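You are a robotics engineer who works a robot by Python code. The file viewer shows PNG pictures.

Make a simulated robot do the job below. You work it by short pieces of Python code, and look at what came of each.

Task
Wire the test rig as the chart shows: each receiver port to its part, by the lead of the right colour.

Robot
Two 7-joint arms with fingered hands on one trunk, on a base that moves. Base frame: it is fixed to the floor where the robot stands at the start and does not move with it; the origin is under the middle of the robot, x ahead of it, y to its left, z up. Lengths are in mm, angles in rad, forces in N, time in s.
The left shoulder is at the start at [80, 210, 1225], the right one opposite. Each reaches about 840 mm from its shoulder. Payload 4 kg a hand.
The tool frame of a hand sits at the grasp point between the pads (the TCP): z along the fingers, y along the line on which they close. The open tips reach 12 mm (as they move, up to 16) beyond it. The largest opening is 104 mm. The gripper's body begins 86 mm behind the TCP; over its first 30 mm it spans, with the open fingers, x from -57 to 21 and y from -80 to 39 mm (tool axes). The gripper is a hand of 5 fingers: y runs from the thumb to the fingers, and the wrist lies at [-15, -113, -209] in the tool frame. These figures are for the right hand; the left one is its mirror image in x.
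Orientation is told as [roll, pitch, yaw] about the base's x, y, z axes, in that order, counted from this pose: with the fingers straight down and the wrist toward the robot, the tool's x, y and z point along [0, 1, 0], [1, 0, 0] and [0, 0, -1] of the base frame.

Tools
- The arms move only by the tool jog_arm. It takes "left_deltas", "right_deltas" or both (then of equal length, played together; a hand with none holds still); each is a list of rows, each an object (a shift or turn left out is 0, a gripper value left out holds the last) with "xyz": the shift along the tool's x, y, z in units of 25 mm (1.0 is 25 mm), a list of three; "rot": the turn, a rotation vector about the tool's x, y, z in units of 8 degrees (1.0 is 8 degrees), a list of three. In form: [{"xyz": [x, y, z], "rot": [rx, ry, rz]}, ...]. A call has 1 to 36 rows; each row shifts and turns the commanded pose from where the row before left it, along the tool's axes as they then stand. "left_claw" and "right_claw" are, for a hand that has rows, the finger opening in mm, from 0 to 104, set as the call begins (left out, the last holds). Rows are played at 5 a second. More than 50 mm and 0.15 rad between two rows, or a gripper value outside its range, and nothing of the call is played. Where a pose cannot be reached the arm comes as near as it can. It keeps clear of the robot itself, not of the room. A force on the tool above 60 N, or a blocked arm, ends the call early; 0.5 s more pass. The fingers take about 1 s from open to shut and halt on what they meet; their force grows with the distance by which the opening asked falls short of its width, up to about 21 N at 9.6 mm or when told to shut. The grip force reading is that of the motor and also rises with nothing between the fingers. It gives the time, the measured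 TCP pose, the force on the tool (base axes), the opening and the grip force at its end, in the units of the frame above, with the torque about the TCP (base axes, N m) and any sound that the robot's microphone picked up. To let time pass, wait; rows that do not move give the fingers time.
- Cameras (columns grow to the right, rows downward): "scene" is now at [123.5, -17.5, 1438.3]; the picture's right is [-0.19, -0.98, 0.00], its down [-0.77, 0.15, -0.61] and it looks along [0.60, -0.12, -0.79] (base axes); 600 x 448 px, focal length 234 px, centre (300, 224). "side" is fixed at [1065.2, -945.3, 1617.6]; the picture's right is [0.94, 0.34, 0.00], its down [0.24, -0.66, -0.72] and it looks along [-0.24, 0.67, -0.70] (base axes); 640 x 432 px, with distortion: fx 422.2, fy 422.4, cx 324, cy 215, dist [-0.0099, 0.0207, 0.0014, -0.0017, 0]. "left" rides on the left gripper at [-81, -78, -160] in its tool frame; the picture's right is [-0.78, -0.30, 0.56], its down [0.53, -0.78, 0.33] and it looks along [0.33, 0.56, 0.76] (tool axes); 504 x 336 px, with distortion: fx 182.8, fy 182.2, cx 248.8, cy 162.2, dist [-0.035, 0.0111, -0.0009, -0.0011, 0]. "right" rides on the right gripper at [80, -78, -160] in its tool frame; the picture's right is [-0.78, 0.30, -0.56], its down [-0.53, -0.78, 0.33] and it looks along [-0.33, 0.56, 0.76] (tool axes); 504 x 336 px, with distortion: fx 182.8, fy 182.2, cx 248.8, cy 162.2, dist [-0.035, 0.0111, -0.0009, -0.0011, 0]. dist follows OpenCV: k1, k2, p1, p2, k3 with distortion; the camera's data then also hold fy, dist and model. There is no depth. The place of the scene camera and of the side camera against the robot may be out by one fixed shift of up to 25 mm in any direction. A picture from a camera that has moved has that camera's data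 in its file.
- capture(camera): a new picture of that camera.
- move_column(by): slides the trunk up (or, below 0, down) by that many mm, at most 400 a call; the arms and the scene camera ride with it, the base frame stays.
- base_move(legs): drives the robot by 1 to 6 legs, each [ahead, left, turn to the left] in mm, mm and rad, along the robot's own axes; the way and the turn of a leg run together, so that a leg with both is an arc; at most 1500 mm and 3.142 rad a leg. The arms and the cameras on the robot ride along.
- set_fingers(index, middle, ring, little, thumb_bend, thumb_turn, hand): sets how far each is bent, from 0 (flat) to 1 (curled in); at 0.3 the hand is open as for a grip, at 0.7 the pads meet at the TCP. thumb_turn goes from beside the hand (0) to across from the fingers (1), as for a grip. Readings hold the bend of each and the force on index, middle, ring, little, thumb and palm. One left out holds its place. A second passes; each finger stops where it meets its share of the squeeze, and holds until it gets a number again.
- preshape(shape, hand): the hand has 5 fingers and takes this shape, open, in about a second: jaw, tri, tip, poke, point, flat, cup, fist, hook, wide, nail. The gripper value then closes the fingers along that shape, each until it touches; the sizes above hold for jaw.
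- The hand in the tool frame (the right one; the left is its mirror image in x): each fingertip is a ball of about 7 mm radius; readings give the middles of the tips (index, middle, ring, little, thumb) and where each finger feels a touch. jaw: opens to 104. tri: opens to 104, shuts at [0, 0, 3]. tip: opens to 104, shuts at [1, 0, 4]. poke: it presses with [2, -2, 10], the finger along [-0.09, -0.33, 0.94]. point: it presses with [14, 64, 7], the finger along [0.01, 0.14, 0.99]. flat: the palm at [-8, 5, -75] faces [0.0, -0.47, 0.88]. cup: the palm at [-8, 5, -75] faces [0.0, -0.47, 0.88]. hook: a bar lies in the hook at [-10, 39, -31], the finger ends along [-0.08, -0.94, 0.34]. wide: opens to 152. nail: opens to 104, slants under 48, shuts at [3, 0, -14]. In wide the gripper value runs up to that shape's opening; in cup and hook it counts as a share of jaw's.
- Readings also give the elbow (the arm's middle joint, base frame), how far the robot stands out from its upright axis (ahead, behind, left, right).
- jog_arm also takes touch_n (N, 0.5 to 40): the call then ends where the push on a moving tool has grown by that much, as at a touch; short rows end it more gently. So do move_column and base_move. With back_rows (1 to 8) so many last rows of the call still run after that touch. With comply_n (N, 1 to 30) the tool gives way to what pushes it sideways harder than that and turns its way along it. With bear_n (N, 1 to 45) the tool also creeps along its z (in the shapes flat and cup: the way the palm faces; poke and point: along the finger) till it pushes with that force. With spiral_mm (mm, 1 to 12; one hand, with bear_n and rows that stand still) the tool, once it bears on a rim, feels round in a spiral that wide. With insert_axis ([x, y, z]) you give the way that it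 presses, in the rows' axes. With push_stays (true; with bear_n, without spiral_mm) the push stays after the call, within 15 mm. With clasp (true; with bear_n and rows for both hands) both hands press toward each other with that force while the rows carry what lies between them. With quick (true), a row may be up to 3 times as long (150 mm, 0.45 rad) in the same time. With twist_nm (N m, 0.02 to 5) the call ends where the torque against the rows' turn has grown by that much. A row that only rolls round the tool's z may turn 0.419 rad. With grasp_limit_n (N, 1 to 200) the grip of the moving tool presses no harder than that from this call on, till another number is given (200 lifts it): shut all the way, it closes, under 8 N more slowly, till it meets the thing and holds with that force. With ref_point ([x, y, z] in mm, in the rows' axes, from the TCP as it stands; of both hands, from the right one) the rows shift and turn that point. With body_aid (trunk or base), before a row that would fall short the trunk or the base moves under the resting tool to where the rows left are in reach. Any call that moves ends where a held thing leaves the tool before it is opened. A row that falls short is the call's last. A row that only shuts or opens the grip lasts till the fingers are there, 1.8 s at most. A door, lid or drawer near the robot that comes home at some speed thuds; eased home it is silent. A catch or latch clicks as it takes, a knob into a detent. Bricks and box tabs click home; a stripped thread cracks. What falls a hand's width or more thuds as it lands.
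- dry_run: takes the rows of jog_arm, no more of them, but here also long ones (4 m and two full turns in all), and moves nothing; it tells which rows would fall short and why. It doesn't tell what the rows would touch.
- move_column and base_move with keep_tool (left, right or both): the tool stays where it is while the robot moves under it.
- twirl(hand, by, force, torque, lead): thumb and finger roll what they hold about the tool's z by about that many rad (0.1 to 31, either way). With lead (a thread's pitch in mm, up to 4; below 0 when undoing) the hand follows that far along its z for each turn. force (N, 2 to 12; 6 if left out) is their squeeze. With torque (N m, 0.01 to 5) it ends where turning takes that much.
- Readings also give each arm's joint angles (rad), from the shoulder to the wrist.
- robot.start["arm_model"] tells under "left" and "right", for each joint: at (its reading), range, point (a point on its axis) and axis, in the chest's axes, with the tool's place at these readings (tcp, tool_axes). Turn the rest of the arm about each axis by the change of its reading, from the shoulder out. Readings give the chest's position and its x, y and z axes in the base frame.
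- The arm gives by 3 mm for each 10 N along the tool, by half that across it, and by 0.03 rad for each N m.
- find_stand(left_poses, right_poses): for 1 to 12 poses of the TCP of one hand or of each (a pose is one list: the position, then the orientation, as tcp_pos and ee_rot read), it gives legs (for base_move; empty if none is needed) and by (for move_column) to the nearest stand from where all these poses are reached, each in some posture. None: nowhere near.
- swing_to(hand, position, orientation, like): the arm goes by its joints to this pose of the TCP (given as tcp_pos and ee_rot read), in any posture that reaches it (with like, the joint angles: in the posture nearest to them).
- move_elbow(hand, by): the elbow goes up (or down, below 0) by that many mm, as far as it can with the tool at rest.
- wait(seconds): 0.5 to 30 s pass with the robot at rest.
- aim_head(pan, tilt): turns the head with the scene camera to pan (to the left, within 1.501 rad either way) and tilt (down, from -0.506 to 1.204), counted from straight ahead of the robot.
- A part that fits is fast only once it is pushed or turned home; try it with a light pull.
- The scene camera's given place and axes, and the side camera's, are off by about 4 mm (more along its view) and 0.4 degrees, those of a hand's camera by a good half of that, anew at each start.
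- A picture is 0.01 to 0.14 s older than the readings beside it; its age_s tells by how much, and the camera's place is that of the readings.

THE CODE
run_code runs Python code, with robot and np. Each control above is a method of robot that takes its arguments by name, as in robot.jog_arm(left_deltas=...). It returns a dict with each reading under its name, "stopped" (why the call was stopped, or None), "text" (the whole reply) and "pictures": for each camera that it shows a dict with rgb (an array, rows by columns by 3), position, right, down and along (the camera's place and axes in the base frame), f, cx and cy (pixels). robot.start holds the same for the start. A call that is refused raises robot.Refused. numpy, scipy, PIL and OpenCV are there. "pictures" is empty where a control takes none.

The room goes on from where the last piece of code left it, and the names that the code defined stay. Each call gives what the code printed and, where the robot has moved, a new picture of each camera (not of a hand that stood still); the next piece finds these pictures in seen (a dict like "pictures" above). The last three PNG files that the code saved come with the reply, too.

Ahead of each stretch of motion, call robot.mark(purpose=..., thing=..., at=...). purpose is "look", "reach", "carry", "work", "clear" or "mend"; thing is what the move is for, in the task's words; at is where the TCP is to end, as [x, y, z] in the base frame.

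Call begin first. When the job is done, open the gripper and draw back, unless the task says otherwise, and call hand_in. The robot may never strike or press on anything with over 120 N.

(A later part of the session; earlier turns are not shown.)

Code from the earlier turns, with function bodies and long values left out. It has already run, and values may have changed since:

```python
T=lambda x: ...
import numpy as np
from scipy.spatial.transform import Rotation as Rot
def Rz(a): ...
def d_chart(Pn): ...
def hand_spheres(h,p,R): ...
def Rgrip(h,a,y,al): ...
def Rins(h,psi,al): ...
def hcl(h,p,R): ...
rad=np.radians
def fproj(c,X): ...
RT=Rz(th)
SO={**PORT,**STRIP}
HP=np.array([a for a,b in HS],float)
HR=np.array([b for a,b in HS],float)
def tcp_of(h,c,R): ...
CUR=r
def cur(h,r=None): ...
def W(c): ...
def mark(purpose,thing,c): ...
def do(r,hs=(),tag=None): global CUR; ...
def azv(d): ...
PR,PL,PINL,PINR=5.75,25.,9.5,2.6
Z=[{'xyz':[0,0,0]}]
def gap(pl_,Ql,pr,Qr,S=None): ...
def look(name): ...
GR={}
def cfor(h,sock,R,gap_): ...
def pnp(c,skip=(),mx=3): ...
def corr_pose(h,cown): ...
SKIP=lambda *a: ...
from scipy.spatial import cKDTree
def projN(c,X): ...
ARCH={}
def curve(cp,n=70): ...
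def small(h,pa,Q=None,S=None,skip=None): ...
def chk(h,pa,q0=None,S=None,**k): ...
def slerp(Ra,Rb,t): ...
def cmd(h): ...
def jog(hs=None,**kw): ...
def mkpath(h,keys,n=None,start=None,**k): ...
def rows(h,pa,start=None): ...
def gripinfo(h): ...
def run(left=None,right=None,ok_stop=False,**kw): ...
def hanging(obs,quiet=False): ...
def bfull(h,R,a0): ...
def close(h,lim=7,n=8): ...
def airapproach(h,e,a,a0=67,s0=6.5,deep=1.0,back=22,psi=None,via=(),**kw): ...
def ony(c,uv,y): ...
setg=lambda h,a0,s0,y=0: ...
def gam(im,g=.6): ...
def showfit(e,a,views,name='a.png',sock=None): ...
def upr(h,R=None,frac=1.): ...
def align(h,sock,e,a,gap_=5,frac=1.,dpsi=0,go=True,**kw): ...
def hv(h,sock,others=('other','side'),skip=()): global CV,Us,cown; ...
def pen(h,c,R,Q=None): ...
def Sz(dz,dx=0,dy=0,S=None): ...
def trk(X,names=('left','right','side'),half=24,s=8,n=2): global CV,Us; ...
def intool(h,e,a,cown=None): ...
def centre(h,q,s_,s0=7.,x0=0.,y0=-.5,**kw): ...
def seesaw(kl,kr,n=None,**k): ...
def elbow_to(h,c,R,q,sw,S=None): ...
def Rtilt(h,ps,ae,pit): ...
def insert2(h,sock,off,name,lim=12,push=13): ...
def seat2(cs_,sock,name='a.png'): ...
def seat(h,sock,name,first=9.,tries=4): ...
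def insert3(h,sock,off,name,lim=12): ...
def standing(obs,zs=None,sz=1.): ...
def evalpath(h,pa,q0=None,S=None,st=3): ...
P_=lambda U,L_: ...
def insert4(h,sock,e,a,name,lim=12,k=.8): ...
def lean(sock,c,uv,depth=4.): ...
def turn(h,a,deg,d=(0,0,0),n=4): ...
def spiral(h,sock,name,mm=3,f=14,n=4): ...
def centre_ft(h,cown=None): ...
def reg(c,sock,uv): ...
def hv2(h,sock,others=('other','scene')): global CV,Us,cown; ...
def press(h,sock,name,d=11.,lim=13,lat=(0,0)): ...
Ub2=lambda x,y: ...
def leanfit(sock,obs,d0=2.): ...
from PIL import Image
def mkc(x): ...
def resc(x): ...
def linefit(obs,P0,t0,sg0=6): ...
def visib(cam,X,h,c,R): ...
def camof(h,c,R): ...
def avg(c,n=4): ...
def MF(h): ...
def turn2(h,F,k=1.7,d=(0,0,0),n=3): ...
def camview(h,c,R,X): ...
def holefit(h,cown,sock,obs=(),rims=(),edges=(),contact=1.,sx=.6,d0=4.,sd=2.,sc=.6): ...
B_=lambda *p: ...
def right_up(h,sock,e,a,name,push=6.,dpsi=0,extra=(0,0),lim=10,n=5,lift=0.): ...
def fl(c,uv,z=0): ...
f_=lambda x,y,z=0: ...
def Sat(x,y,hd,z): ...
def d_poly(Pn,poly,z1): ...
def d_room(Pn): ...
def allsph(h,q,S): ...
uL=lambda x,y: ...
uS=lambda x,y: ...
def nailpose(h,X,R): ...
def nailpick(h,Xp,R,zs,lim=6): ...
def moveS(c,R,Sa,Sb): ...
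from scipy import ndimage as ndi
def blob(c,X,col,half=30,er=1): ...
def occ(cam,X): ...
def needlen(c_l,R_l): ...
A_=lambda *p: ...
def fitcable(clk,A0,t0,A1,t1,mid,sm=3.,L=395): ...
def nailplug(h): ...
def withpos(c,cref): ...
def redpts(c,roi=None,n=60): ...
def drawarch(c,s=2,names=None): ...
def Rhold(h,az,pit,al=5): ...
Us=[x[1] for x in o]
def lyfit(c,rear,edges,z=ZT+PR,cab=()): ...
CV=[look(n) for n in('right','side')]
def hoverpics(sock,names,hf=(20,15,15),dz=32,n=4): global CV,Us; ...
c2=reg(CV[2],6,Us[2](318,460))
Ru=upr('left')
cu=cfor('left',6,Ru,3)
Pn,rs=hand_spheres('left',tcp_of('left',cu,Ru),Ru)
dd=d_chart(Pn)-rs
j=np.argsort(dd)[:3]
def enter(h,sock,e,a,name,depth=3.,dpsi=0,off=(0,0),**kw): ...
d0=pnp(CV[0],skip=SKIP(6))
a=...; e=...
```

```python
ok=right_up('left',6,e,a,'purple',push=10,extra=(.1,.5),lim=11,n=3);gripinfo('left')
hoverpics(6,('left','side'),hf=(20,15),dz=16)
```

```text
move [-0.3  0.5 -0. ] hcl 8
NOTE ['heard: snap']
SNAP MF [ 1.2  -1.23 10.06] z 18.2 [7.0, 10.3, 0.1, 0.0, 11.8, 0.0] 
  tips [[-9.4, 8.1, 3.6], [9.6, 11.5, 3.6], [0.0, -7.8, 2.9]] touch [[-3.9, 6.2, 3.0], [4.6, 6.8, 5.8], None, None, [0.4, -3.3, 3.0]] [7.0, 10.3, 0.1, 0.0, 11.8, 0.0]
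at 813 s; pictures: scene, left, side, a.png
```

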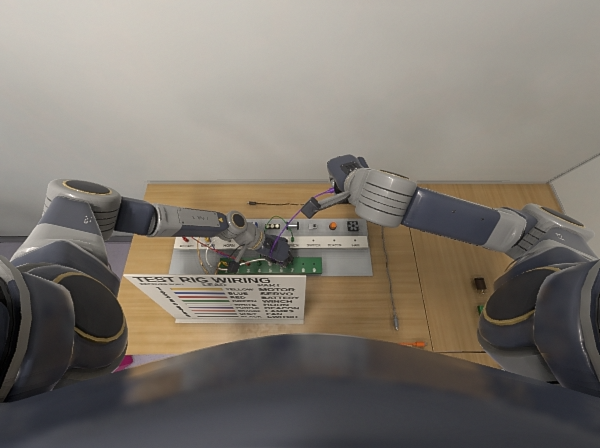

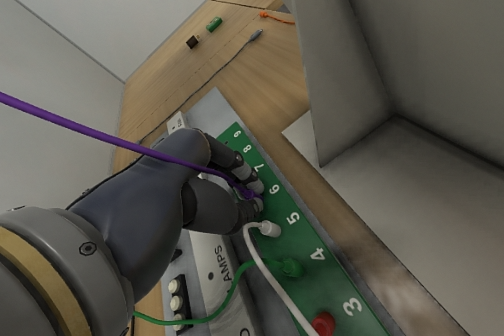

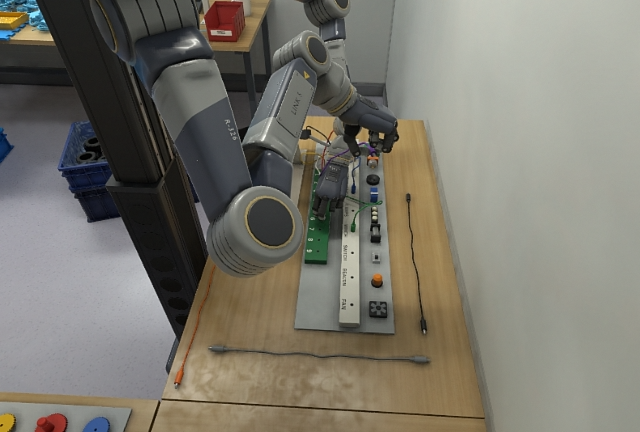

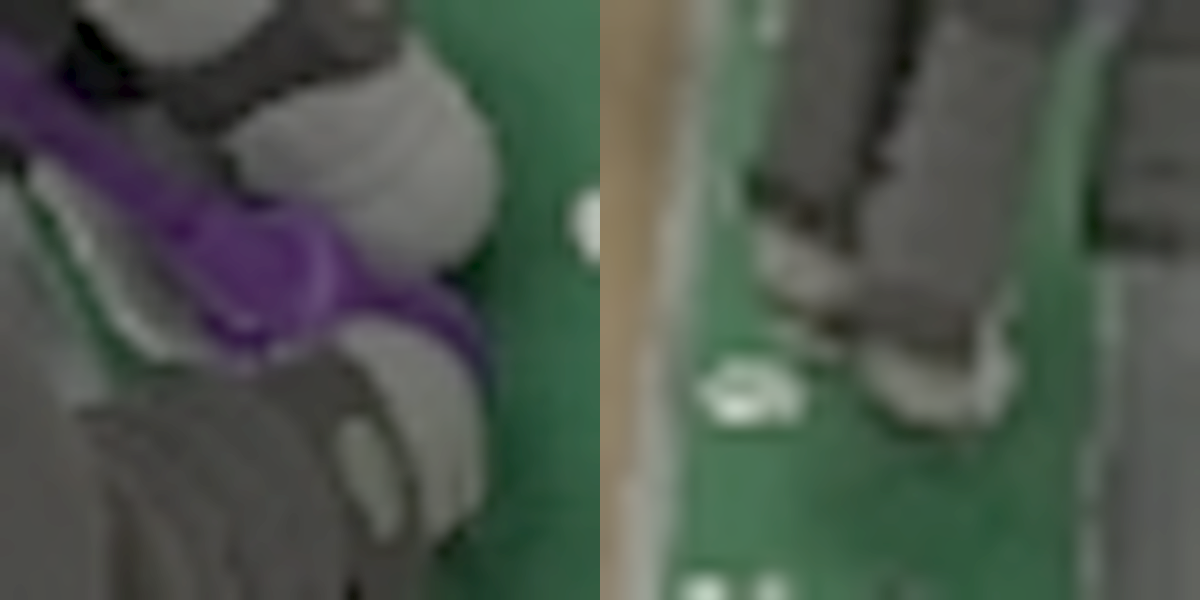

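```python
def colpts(c,col,n=50,roi=None,er=0):
    im=c['rgb'].astype(float);r_,g_,b_=im[...,0],im[...,1],im[...,2]
    m={'purple':((np.minimum(r_,b_)-1.35*g_)>1)&(b_>45)&(b_>r_),'orange':((r_-1.7*g_)>3)&(g_>1.25*b_)&(r_>90)}[col]
    if roi: mm=np.zeros_like(m);mm[roi[1]:roi[3],roi[0]:roi[2]]=1;m&=mm
    dt=ndi.distance_transform_edt(m);m=m&(dt>=ndi.maximum_filter(dt,3)-.3)
    yy,xx=np.nonzero(m);j=np.random.RandomState(0).permutation(len(xx))[:n];return np.c_[xx[j],yy[j]].astype(float)
CV=[look(n) for n in('left','right','side','scene')]
m,Rm=nailplug('right');t0=Rm[:,0].copy();A0=m+t0*12
clk=[(CV[0],colpts(CV[0],'purple',40,(0,0,235,336))),(CV[1],colpts(CV[1],'purple',40,(0,0,228,336))),(CV[2],colpts(CV[2],'purple',20,(300,120,365,200))),(CV[3],colpts(CV[3],'purple',25,(250,180,330,260)))];print([len(p) for c,p in clk])
Cv=fitcable(clk,A0,t0,SO[6]+[0,0,PL],np.array([0,0,1.]),[[780,-490,1125],[735,-450,1070],[700,-420,1000],[700,-408,920]],L=385)
ARCH['purple']=Cv[::6]
Image.fromarray(np.hstack([drawarch(c,1.9,['purple']) for c in CV[:2]])).save('a.png')
Image.fromarray(np.hstack([drawarch(CV[2],4,['purple'])[300:1100,1100:1700],drawarch(CV[3],4,['purple'])[500:1300,800:1700]])).save('b.png')
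```

```text
[40, 40, 13, 17]
rms px 1.37 len 393
0 [ 805. -539. 1158.] [-0.22  0.95 -0.23]
40 [ 797. -505. 1140.] [-0.24  0.74 -0.63]
80 [ 785. -477. 1113.] [-0.37  0.64 -0.67]
100 [ 777. -465. 1100.] [-0.43  0.61 -0.67]
120 [ 768. -453. 1086.] [-0.46  0.58 -0.67]
140 [ 759. -442. 1073.] [-0.48  0.56 -0.68]
180 [ 740. -420. 1045.] [-0.45  0.52 -0.72]
220 [ 728. -402. 1012.] [-0.37  0.42 -0.83]
280 [ 706. -386.  959.] [-0.19  0.01 -0.98]
340 [ 703. -395.  900.] [ 0.03 -0.22 -0.97]
at 813 s; pictures: a.png, b.png
```

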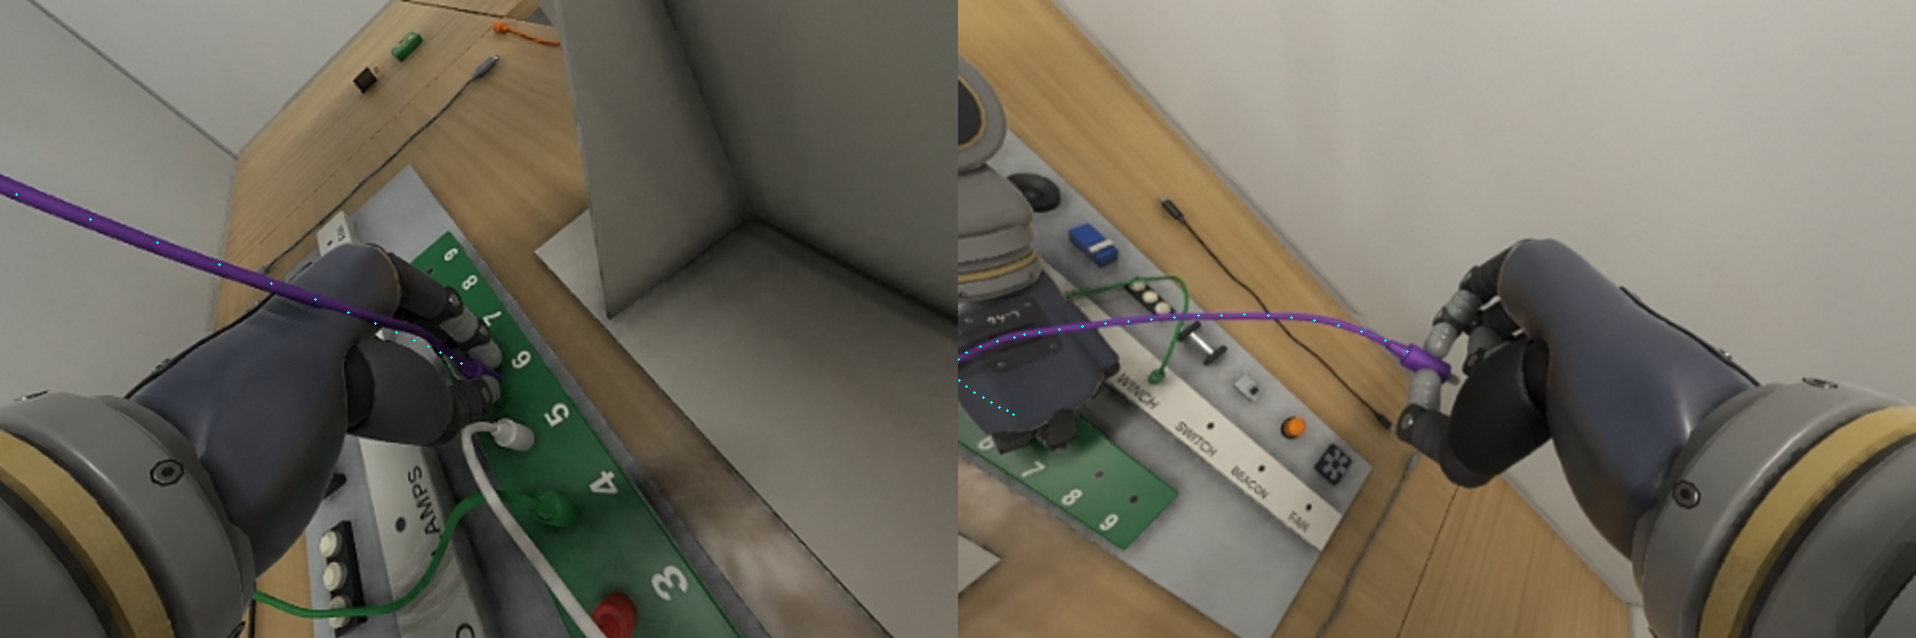

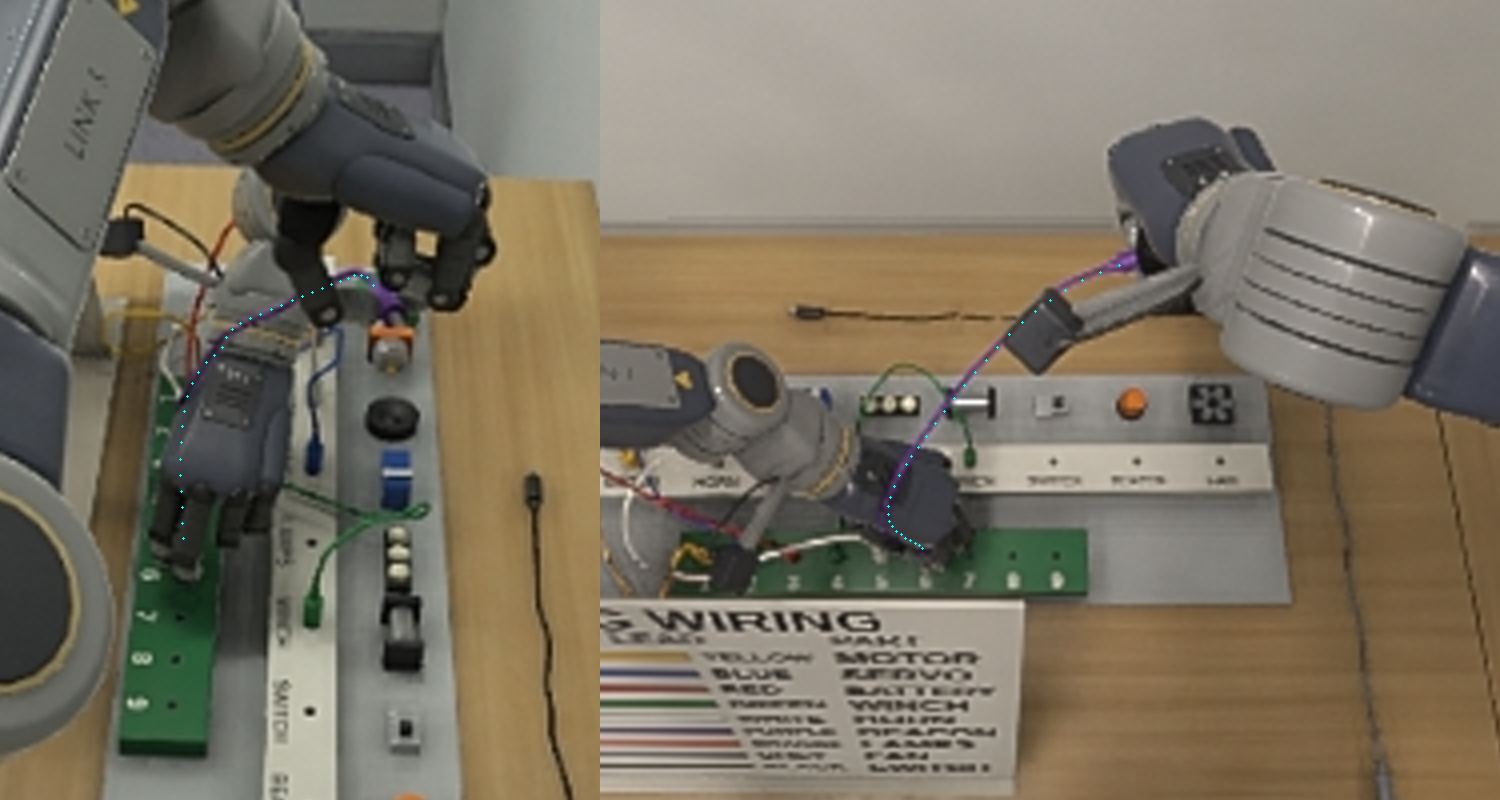

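```python
cl,Rl=cmd('left');cr,Rr=cmd('right');b=bfull('left',Rl,84);b[2]=0;b/=np.linalg.norm(b);print(b.round(2))
RV=Rins('left',rad(8),rad(67))
out=[]
for x_ in(795,820):
  for az in(-95,-110):
    for roll in(15,28):
        for phi in(0,20):
            Rh3=Rhold('right',az,phi,al=5+0);Rh3=Rot.from_rotvec(np.cross(Rh3[:,0],[0,0,1.])/np.linalg.norm(np.cross(Rh3[:,0],[0,0,1.]))*rad(roll)).as_matrix()@Rh3
            mp=np.array([x_,-605,1000.]);ch=mp+Rh3[:,2]*17;ex=-azv(az)
            V=mp+ex*110+[0,0,roll*.9-15]
            pr=mkpath('right',[(ch,Rh3)]);d,Qr=evalpath('right',pr)
            pl=mkpath('left',[(cl+[75,70,100],slerp(Rl,RV,.2)),(V+[0,30,50],RV),(V+RV[:,2]*13,RV)]);dl,Ql=evalpath('left',pl)
            print(x_,az,roll,phi,V.round(0),'R',d['j2'],d['jm'],d['q6'],d['body'],'L',dl['j2'],dl['jm'],dl['arm'],dl['hcl'],dl['err'],'gap',gap(pl[-1:],Ql[-1:],pr[-1:],Qr[-1:]))
```

```text
[-0.98  0.18  0.  ]
795 -95 15 0 [ 805. -495.  998.] R 0.91 0.19 0.99 86 L 1.4 0.12 48 12 0.0 gap 5
795 -95 15 20 [ 805. -495.  998.] R 0.92 0.33 1.13 88 L 1.4 0.12 48 12 0.0 gap 34
795 -95 28 0 [ 805. -495. 1010.] R 0.91 0.14 0.64 86 L 1.42 0.12 57 12 0.0 gap 43
795 -95 28 20 [ 805. -495. 1010.] R 0.92 0.33 0.84 89 L 1.42 0.12 57 12 0.0 gap 67
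795 -110 15 0 [ 833. -502.  998.] R 0.91 0.2 1.23 83 L 1.42 0.12 70 12 0.0 gap -14
795 -110 15 20 [ 833. -502.  998.] R 0.91 0.33 1.24 88 L 1.42 0.12 70 12 0.0 gap 17
795 -110 28 0 [ 833. -502. 1010.] R 0.91 0.06 0.89 80 L 1.45 0.12 73 12 0.0 gap 23
795 -110 28 20 [ 833. -502. 1010.] R 0.91 0.33 0.9 88 L 1.45 0.12 73 12 0.0 gap 47
820 -95 15 0 [ 830. -495.  998.] R 0.91 0.3 0.97 87 L 1.42 0.12 67 12 0.0 gap 5
820 -95 15 20 [ 830. -495.  998.] R 0.92 0.34 1.14 89 L 1.42 0.12 67 12 0.0 gap 34
820 -95 28 0 [ 830. -495. 1010.] R 0.91 0.24 0.65 87 L 1.45 0.12 73 12 0.0 gap 43
820 -95 28 20 [ 830. -495. 1010.] R 0.92 0.33 0.87 90 L 1.45 0.12 73 12 0.0 gap 67
820 -110 15 0 [ 858. -502.  998.] R 0.91 0.31 1.21 86 L 1.44 0.12 72 12 0.0 gap -14
820 -110 15 20 [ 858. -502.  998.] R 0.91 0.34 1.25 89 L 1.44 0.12 72 12 0.0 gap 17
820 -110 28 0 [ 858. -502. 1010.] R 0.91 0.17 0.88 86 L 1.48 0.12 72 12 0.0 gap 23
820 -110 28 20 [ 858. -502. 1010.] R 0.91 0.33 0.93 89 L 1.48 0.12 72 12 0.0 gap 47
at 813 s; pictures: none, as the robot has not moved
```

```python
def Rroll(h,az,phi,roll):
    R=Rhold(h,az,phi);x=R[:,0]*(1 if h=='right' else -1);w=np.cross(x,[0,0,1.]);return Rot.from_rotvec(w/np.linalg.norm(w)*rad(roll)).as_matrix()@R
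Rh3=Rroll('right',-98,15,22);mp=np.array([815,-605,1000.]);ch=mp+Rh3[:,2]*17
V=np.array([828,-496,1005.])
p0=[(cl+[0,0,1],Rl),(cl+[0,0,2],Rl),(cl+[0,0,3],Rl),(cl+[0,0,3],Rl)]
pl=mkpath('left',[(cl-b*6+[0,0,14],Rl),(cl-b*35+[0,12,42],Rl),(cl+[85,55,100],slerp(Rl,RV,.25)),(V+[15,60,45],RV)],start=p0[-1],v=18)
Ql=chk('left',p0+pl)
pr=[(cr,Rr)]*8+mkpath('right',[(ch+[0,10,50],slerp(Rr,Rh3,.6)),(ch,Rh3)],n=len(p0+pl)-8);Qr=chk('right',pr);print(len(pr),gap(p0+pl,Ql,pr,Qr),[int(np.linalg.norm(p[0]-p[1][:,2]*17-SO[6]-[0,0,25])) for p in pr[::3]])
print([int((np.linalg.norm(hand_spheres('left',tcp_of('left',*p),p[1])[0][:,None]-ARCH['purple'][None],axis=-1)-HR[:,None]).min()) for p in (p0+pl)[:14]])
```

```text
left n 25 armcl 70 handcl 8 jm 0.12 err 0.0 sw [112, 112, 107, 113, 118] qend [ 0.63  1.41 -2.3   1.9   0.13 -0.68  2.19]
  rig 1@0 table 47 {'white': '0@0', 'purple': '-10@2'}
right n 25 armcl 181 handcl 162 jm 0.32 err 0.0 sw [71, 71, 69, 66, 64] qend [ 1.29  0.83 -2.08  1.83  0.53 -0.94  1.06]
  rig 145@24 table 182 {'purple': '16@0'}
25 107 [359, 359, 359, 351, 329, 310, 294, 281, 273]
[-8, -8, -8, -8, -6, -2, 4, 12, 18, 23, 36, 49, 63, 72]
at 813 s; pictures: none, as the robot has not moved
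```

```python
mark('clear','purple lead',pl[-1][0]);r=run(left=p0+pl,right=pr,left_claw=20);gripinfo('right')
def cablefit(col,hh,sock,mid,names=('left','right','side','scene'),L=385,rois=None,show=True):
    global CV
    CV=[look(n) for n in names];m,Rm=nailplug(hh);t0=Rm[:,0]*(1 if hh=='right' else -1);A0=m+t0*12
    C0=curve(np.vstack([A0,A0+t0*16,np.array(mid,float),SO[sock]+[0,0,PL+20],SO[sock]+[0,0,PL]]),100);clk=[]
    for c in CV:
        p=colpts(c,col,400)
        if len(p):
            k=c['f']/np.linalg.norm(T(c['position'])-C0[50]);uv=projN(c,C0);d=cKDTree(uv).query(p)[0]
            far=(np.linalg.norm(p-fproj(c,RT@m),axis=1)>16*c['f']/np.linalg.norm(T(c['position'])-m))&(np.linalg.norm(p-fproj(c,RT@(SO[sock]+[0,0,12])),axis=1)>14*c['f']/np.linalg.norm(T(c['position'])-SO[sock]))
            p=p[(d<70*k)&far][:40]
        if len(p)>2: clk.append((c,p))
    print([len(p) for c,p in clk]);Cv=fitcable(clk,A0,t0,SO[sock]+[0,0,PL],np.array([0,0,1.]),mid,L=L);ARCH[col]=Cv[::6]
    Image.fromarray(np.hstack([drawarch(c,1.9,[col]) for c in CV[:2]])).save('a.png');return Cv
Cv=cablefit('purple','right',6,[[822,-535,1010],[815,-475,1005],[770,-425,975],[715,-407,920]])
```

```text
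left c [ 841.7 -434.4 1048.8] sw 120 jm 0.25 armcl 120 F [ 0.3 -0.2  0.4] w 20.5 ff [0.1, 0.0]
right c [ 810.3 -602.2  985.5] sw 64 jm 0.48 armcl 187 F [ 1.1 -0.4  0. ] w 6.8 ff [4.9, 5.2]
  err {'left': [-1.3, 1.6, -1.2], 'right': [-0.8, -2.5, 1.2]}
  tips [[4.0, 8.6, -14.0], [-8.1, -3.2, -57.9], [3.6, -12.7, -15.7]] touch [[3.4, 4.9, -13.5], None, None, None, [2.6, -7.1, -13.6]] [4.9, 0.0, 0.0, 0.0, 5.2, 0.0]
[40, 40, 3]
rms px 0.89 len 398
0 [ 812. -594. 1006.] [0.08 0.97 0.22]
40 [ 813. -554. 1009.] [-0.    1.   -0.05]
80 [ 814. -514. 1006.] [ 0.04  1.   -0.05]
100 [ 814. -494. 1006.] [-0.01  1.    0.05]
120 [ 813. -474. 1008.] [-0.05  0.99  0.11]
140 [ 812. -454. 1010.] [-0.12  0.99  0.1 ]
180 [ 802. -416. 1011.] [-0.4   0.91 -0.13]
220 [ 779. -389.  996.] [-0.72  0.38 -0.57]
280 [ 736. -381.  955.] [-0.64 -0.05 -0.77]
340 [ 708. -392.  904.] [-0.23 -0.28 -0.93]
at 818 s; pictures: scene, right, left, side, a.png
```

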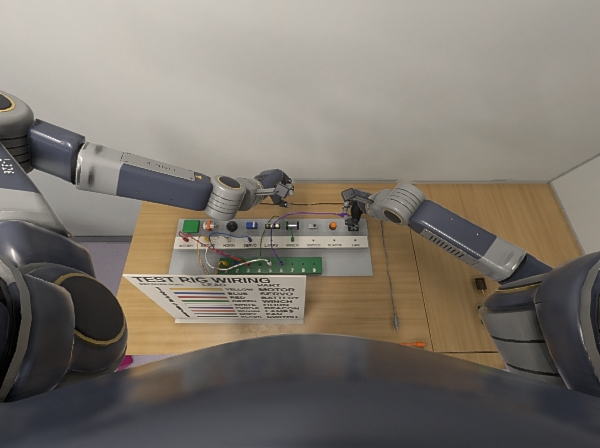

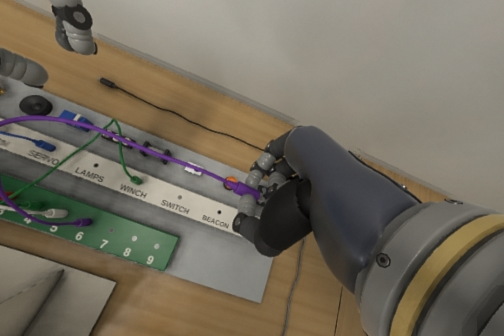

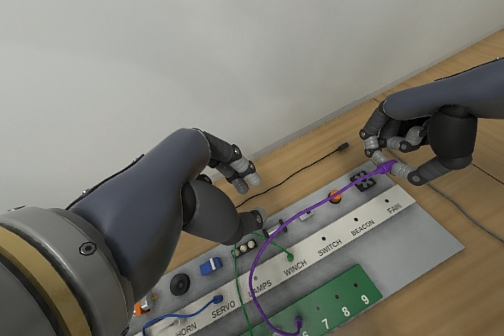

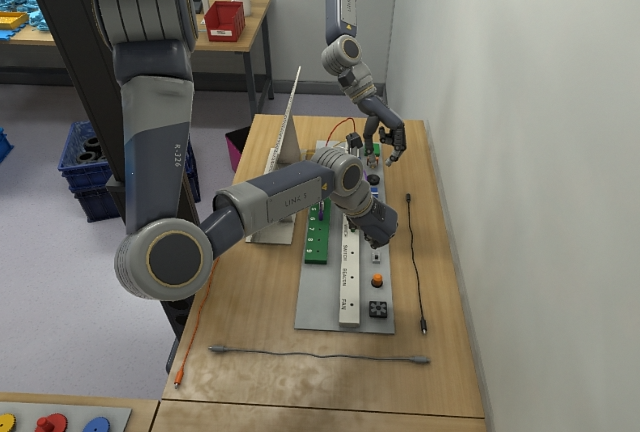

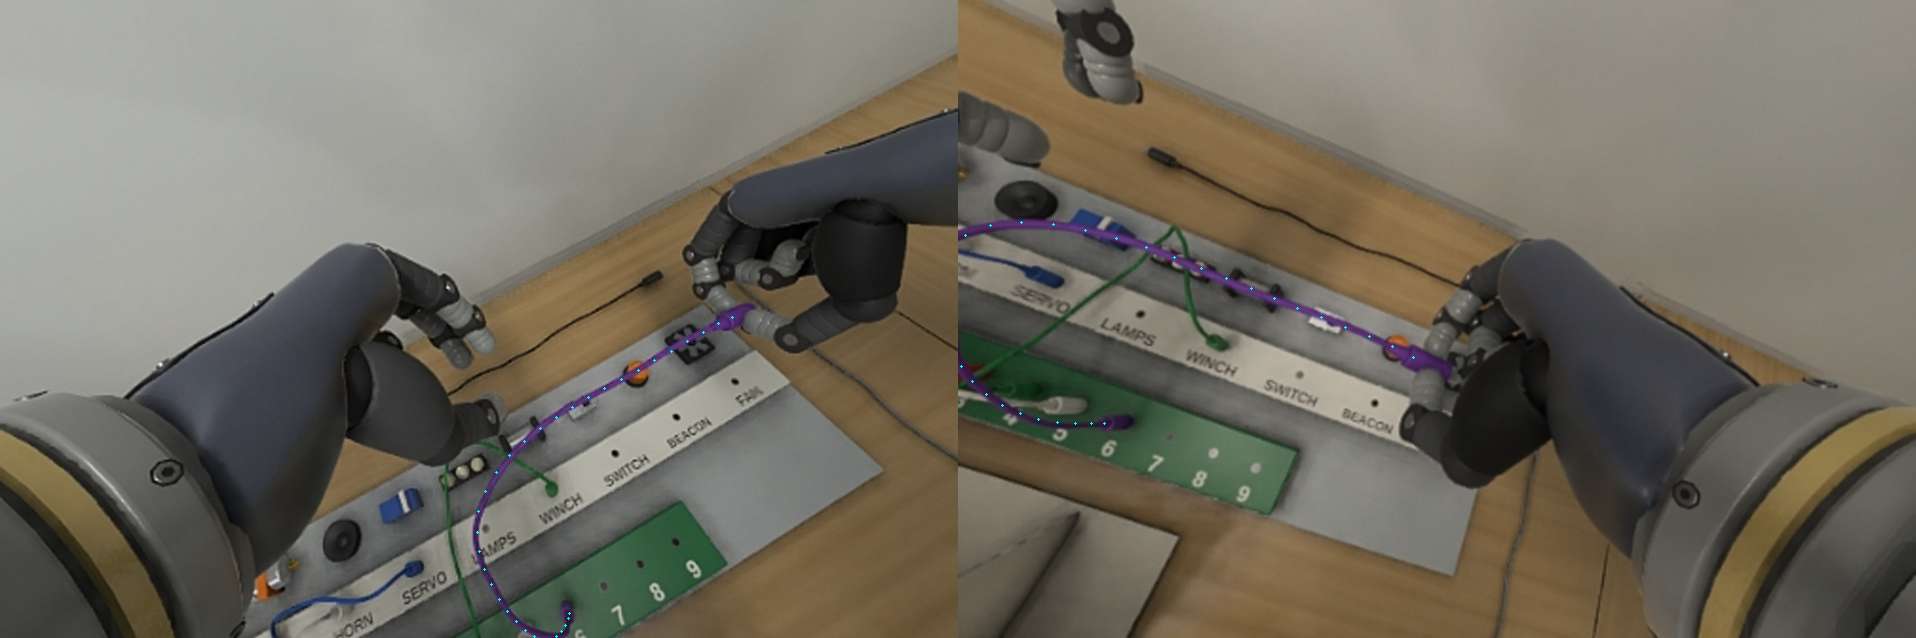

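```python
V=Cv[112];RV=Rins('left',rad(3),rad(67));cv_=V+RV[:,2]*15
pl=mkpath('left',[(cv_-RV[:,2]*42,RV),(cv_,RV)],v=12);Ql=chk('left',pl);print(gap(pl,Ql,[cur('right')],[np.array(CUR['right_joint angles'])]))
mark('reach','purple lead, cable',cv_);r=run(left=pl,left_claw=30)
r=jog(left_deltas=Z*3,left_claw=0,grasp_limit_n=7);gripinfo('left')
trk(cv_,names=('left','right','side'),half=40,s=7,n=1)
```

```text
left n 10 armcl 54 handcl 76 jm 0.25 err 0.0 sw [120, 119, 120, 120] qend [ 0.45  1.15 -2.31  1.79 -0.   -0.92  2.31]
  rig 156@9 table 198 {'purple': '-1@9'}
50
left c [ 815.1 -489.1  993.1] sw 120 jm 0.26 armcl 54 F [-0.8  0.8 -0.4] w 30.1 ff [0.0, 0.0]
  err {'left': [1.6, -1.2, -0.3]}
left c [ 815.3 -489.2  993.3] sw 120 jm 0.26 armcl 54 F [-0.3 -0.4  0.3] w 0.0 ff [0.0, 0.0]
  tips [[-8.6, 0.9, 3.9], [7.9, 1.0, 4.7], [0.6, -6.2, 4.3]] touch None [0.0, 0.1, 0.0, 0.0, 0.0, 0.0]
at 823 s; pictures: scene, left, side, a.png
```

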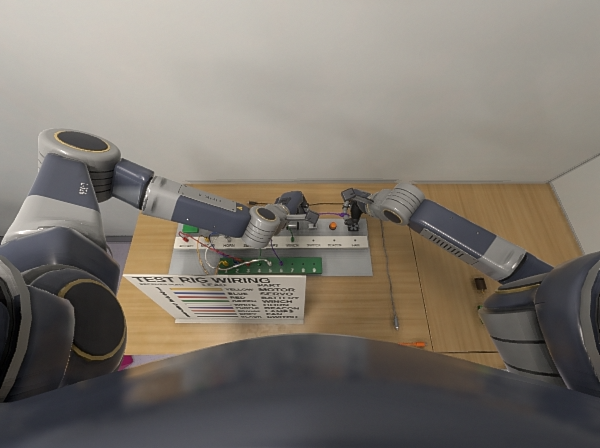

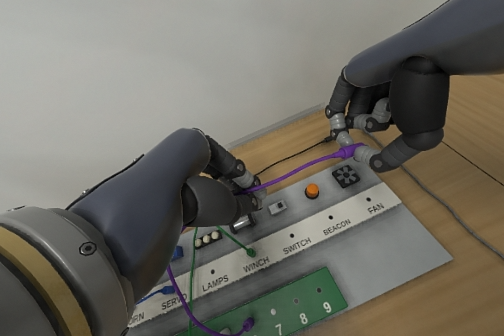

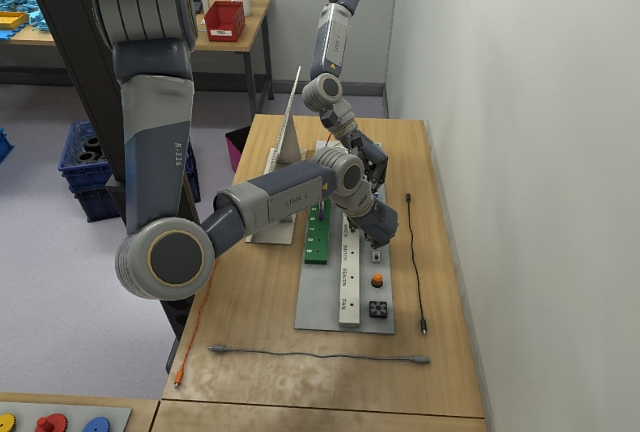

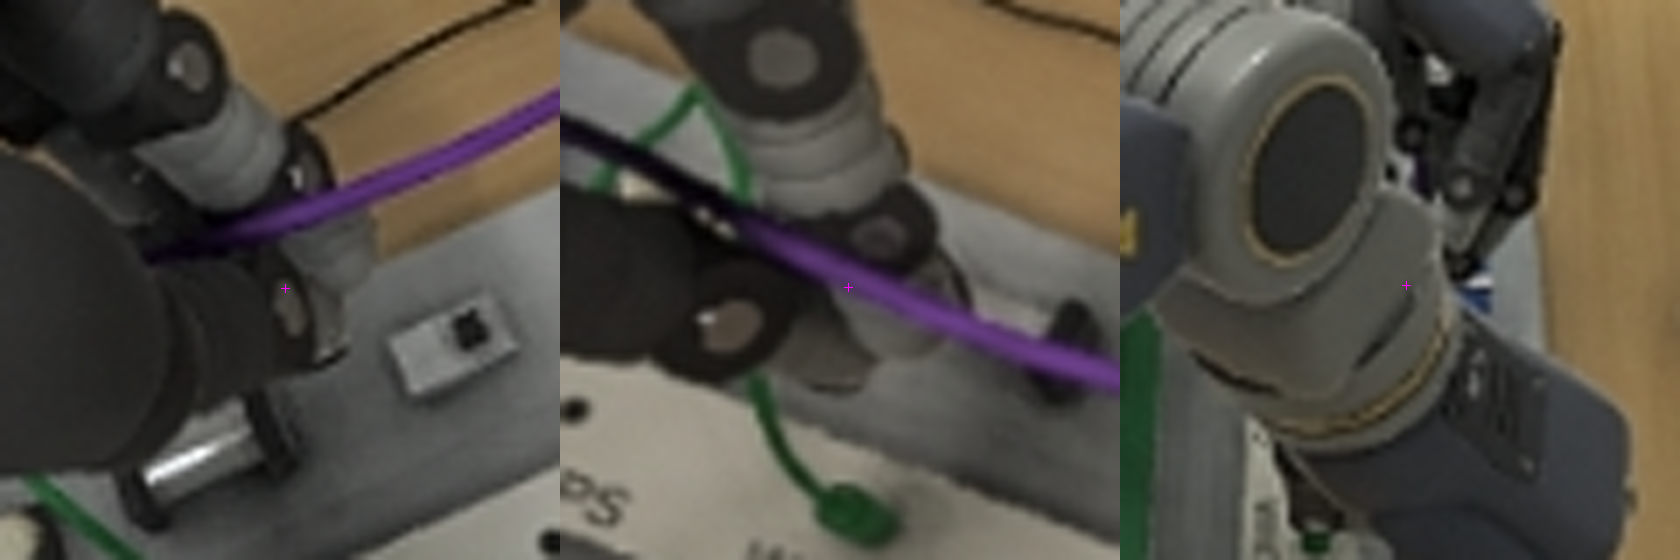

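```python
cr,Rr=cmd('right');e0=np.array([815,-532,915.])
R2=Rins('right',rad(12),rad(75));b=bfull('right',R2,75);so_=e0-b*62+[0,0,8]
p1=mkpath('right',[(cr+[1,14,-45],Rr)],v=10,ramp=1.5)
p2=mkpath('right',[(p1[-1][0]+[0,-12,14],Rr),(so_+[0,-18,20],slerp(Rr,R2,.7)),(so_,R2)],start=p1[-1],v=16,ramp=1.5)
Q=chk('right',p1+p2);print(gap([cur('left')],[np.array(CUR['left_joint angles'])],p1+p2,Q))
mark('carry','purple lead',p1[-1][0]);r=run(right=p1)
mark('reach','purple lead, free plug',so_);r=run(right=p1[-1:]*2+p2,right_claw=30)
do(robot.preshape(shape='tri',hand='right'),[])
trk(e0,names=('right','left','side'),half=45,s=6,n=2)
```

```text
right n 14 armcl 160 handcl 126 jm 0.31 err 0.0 sw [64, 64, 64, 67, 65] qend [ 1.35  0.76 -2.25  1.62  0.29 -0.51  0.91]
  rig 91@13 table 128 {'purple': '-2@6'}
45
right c [ 810.6 -586.3  939.3] sw 63 jm 0.43 armcl 158 F [-0.2  0.5  1.1] w 6.9 ff [5.1, 5.3]
  err {'right': [-1.1, 1.2, -1.0]}
right c [ 826.8 -592.7  922.9] sw 65 jm 0.31 armcl 163 F [-0.3  0.1  0.1] w 29.7 ff [0.0, 0.0]
  err {'right': [-1.0, -0.0, -0.1]}
at 829 s; pictures: scene, right, side, a.png
```

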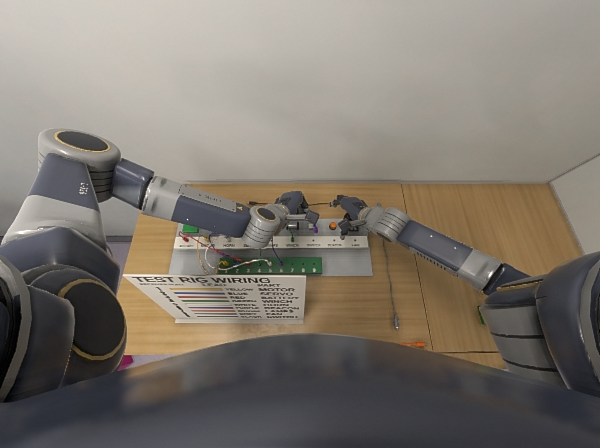

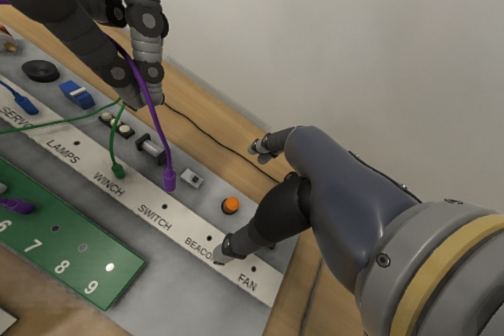

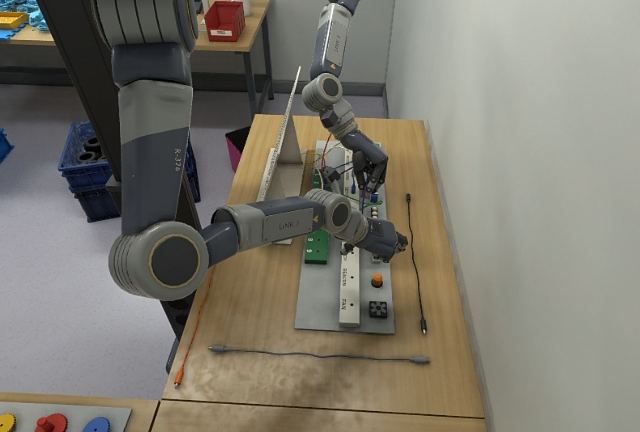

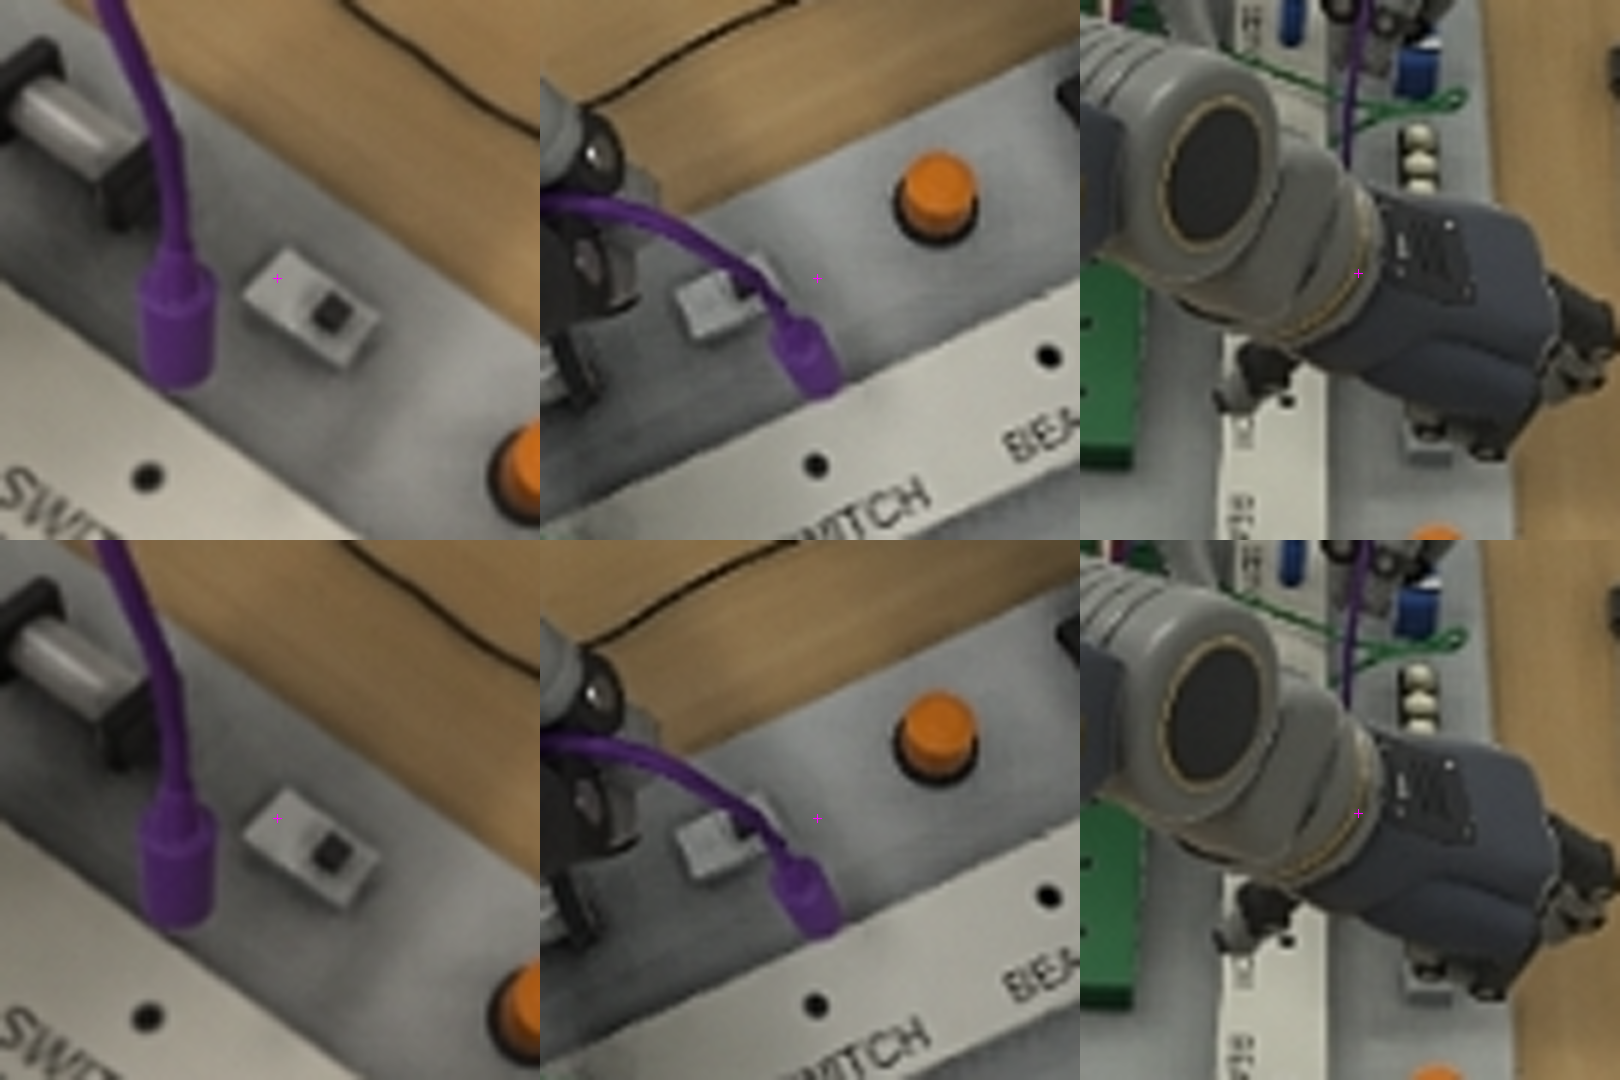

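```python
d0,d1=pnp(CV[0]),pnp(CV[1])
e,a=hanging([(d0,Us[0](177,286),Us[0](178,360),.4),(d1,Us[1](261,339),Us[1](278,378),.4)])
off=T(np.array(d0['position']))-T(np.array(CV[0]['position']));cc,R=corr_pose('right',d0);off=cc-cmd('right')[0];print('hand off',off.round(1))
for ps in(5,15,25):
    R2=Rgrip('right',a,Rins('right',rad(ps),0)[:,1],rad(75));b=bfull('right',R2,75);tg=e+a*6
    p=mkpath('right',[(tg-b*22+[0,0,3],R2),(tg,R2)],v=12);d,Q=evalpath('right',p);print(ps,d,gap([cur('left')],[np.array(CUR['left_joint angles'])],p,Q));small('right',p,Q)
```

```text
right holes 4 shift [ 0.1  0.5 -1.1] [ 1.1 -1.6 -0.1] rms 0.04
left holes 4 shift [ 0.2 -1.2 -1.6] [-0.3 -0.1  1. ] rms 0.05
rear [ 801.8 -522.4  920.2] a [-0.13 -0.08 -0.99] res [ 0.5 -0.4 -0.1  0.   0.2  0.9  0.  -0.2 -0.1 -0.1]
hand off [-0.5  0.1 -1.1]
5 {'j2': 0.74, 'jm': 0.32, 'q6': 0.54, 'arm': 76, 'body': 114, 'hcl': 95, 'err': 0.0, 'dq': 0.1} 15
  rig 88@3 table 116 {'purple': '-14@8'}
15 {'j2': 0.75, 'jm': 0.32, 'q6': 0.53, 'arm': 100, 'body': 133, 'hcl': 92, 'err': 0.0, 'dq': 0.07} 14
  rig 89@2 table 115 {'purple': '-11@3'}
25 {'j2': 0.87, 'jm': 0.33, 'q6': 0.52, 'arm': 123, 'body': 151, 'hcl': 94, 'err': 0.0, 'dq': 0.11} 10
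  rig 88@8 table 115 {'purple': '-16@5'}
at 829 s; pictures: none, as the robot has not moved
```

```python
ARCH.pop('purple',None);mark('reach','purple lead, free plug',e+a*6)
r=airapproach('right',e-off,a,a0=76,s0=6,deep=.5,psi=15,left_claw=None,right_claw=26) if False else airapproach('right',e-off,a,a0=76,s0=6,deep=.5,psi=15,right_claw=26)
trk(e+a*10,names=('right','left'),half=24,s=12,n=2)
```

```text
right n 9 armcl 97 handcl 91 jm 0.32 err 0.0 sw [66, 67, 66] qend [ 1.09  0.6  -2.11  1.61  0.26 -0.83  0.91]
  rig 89@1 table 116 {}
  gap 12
right c [ 801.8 -524.2  915.2] sw 67 jm 0.45 armcl 96 F [-0.8 -0.1  0.1] w 25.7 ff [0.0, 0.0]
  err {'right': [0.9, -1.6, -0.2]}
at 831 s; pictures: scene, right, side, a.png
```

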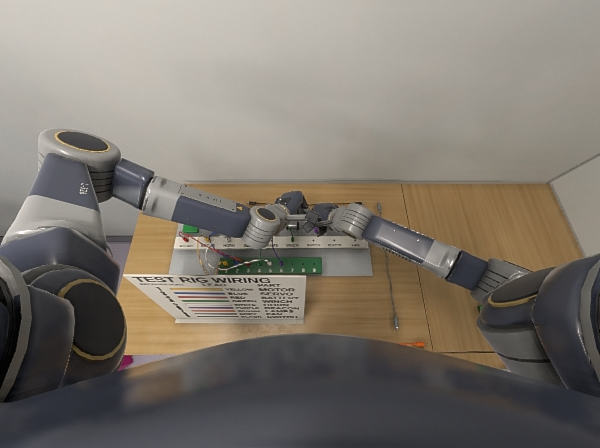

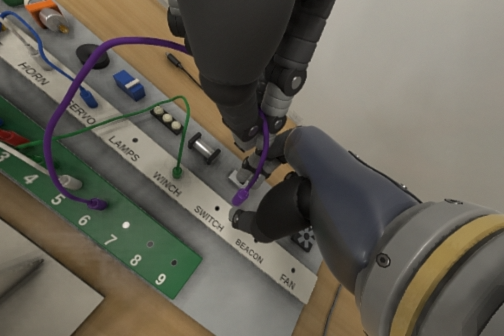

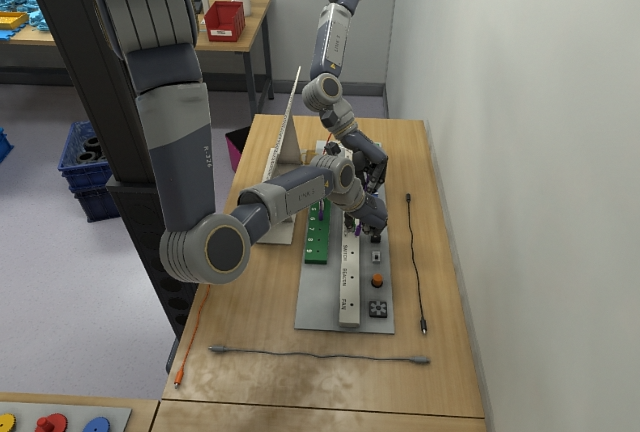

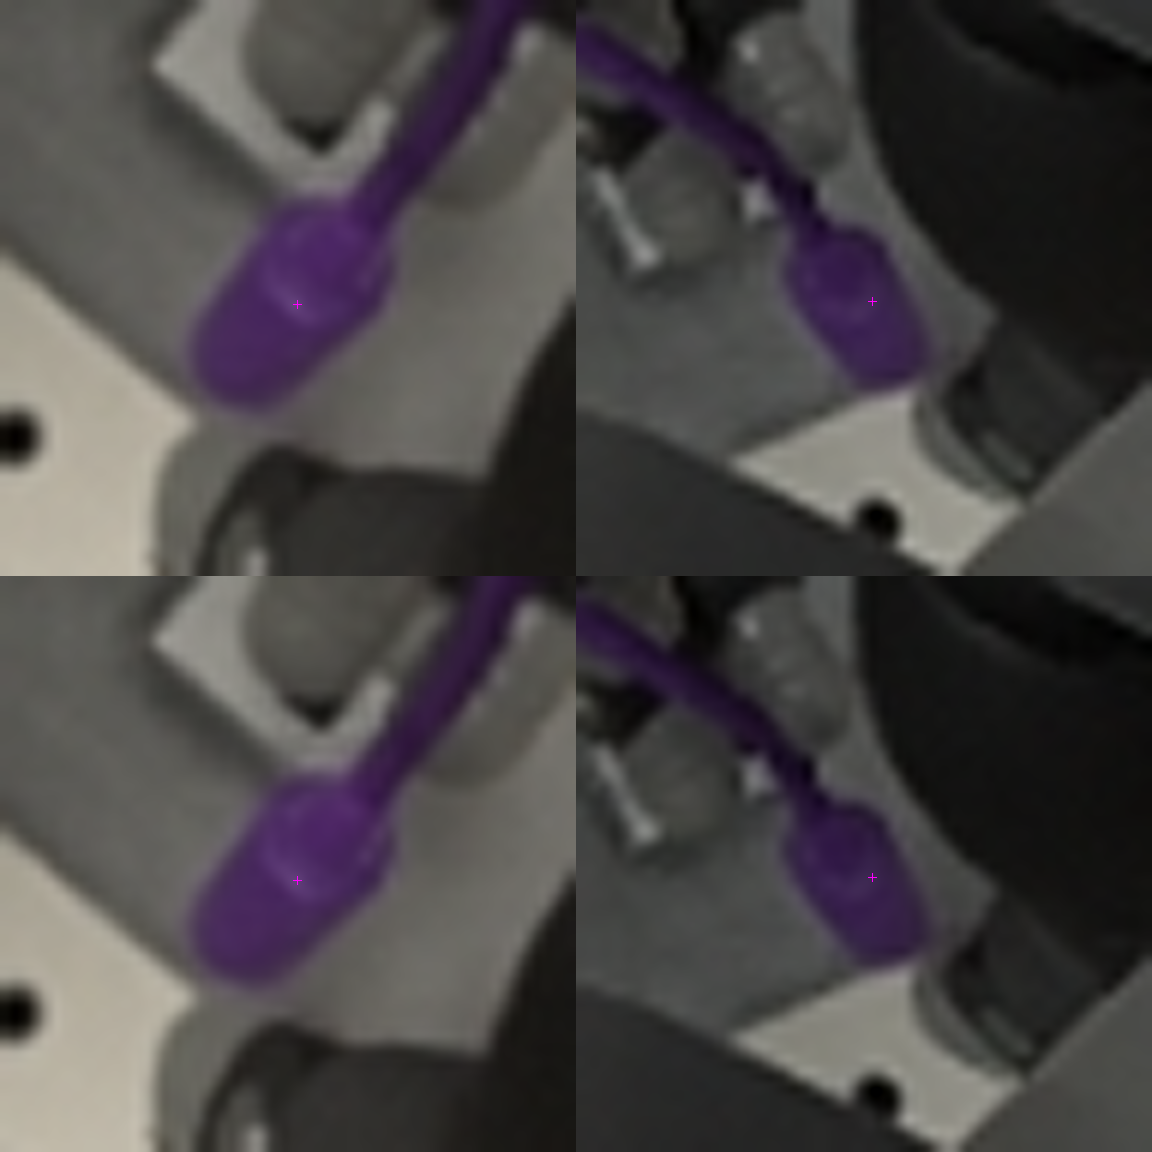

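```python
d0=pnp(CV[0]);d1=withpos(CV[1],d1)
e,a=hanging([(d0,Us[0](328,258),Us[0](250,352),.3),(d1,Us[1](262,278),Us[1](307,348),.4)])
q,s_=intool('right',e,a,d0)
assert np.hypot(*q[:2])<6
centre('right',q,s_,s0=5.5,x0=-.5,y0=1.,hs=());r=close('right',7,n=7)
trk(e+a*10,names=('right','left'),half=24,s=12,n=1)
```

```text
right holes 6 shift [-0.2  0.  -0. ] [ 1.2 -0.7 -0.4] rms 0.61
rear [ 801.4 -521.2  922.1] a [-0.14 -0.14 -0.98] res [-0.1 -0.2 -0.  -0.2  0.3  0.   0.3  0.1 -0.1 -0.1]
  axis at fingertip level: xy [ 3.1 -0.6] s 6.5 alpha 73 ay -1
right c [ 799.3 -518.9  917.6] sw 67 jm 0.45 armcl 93 F [-0.5  0.1 -0.5] w 5.0 ff [2.4, 5.2]
  tips [[9.1, 6.7, 3.6], [-9.8, 9.9, 3.9], [0.1, -9.2, 2.6]] touch [[3.7, 4.7, 3.1], [-5.5, 6.6, 5.9], None, None, [-1.0, -4.0, 3.6]] [2.4, 3.8, 0.0, 0.0, 5.2, 0.0]
at 835 s; pictures: scene, right, side, a.png
```

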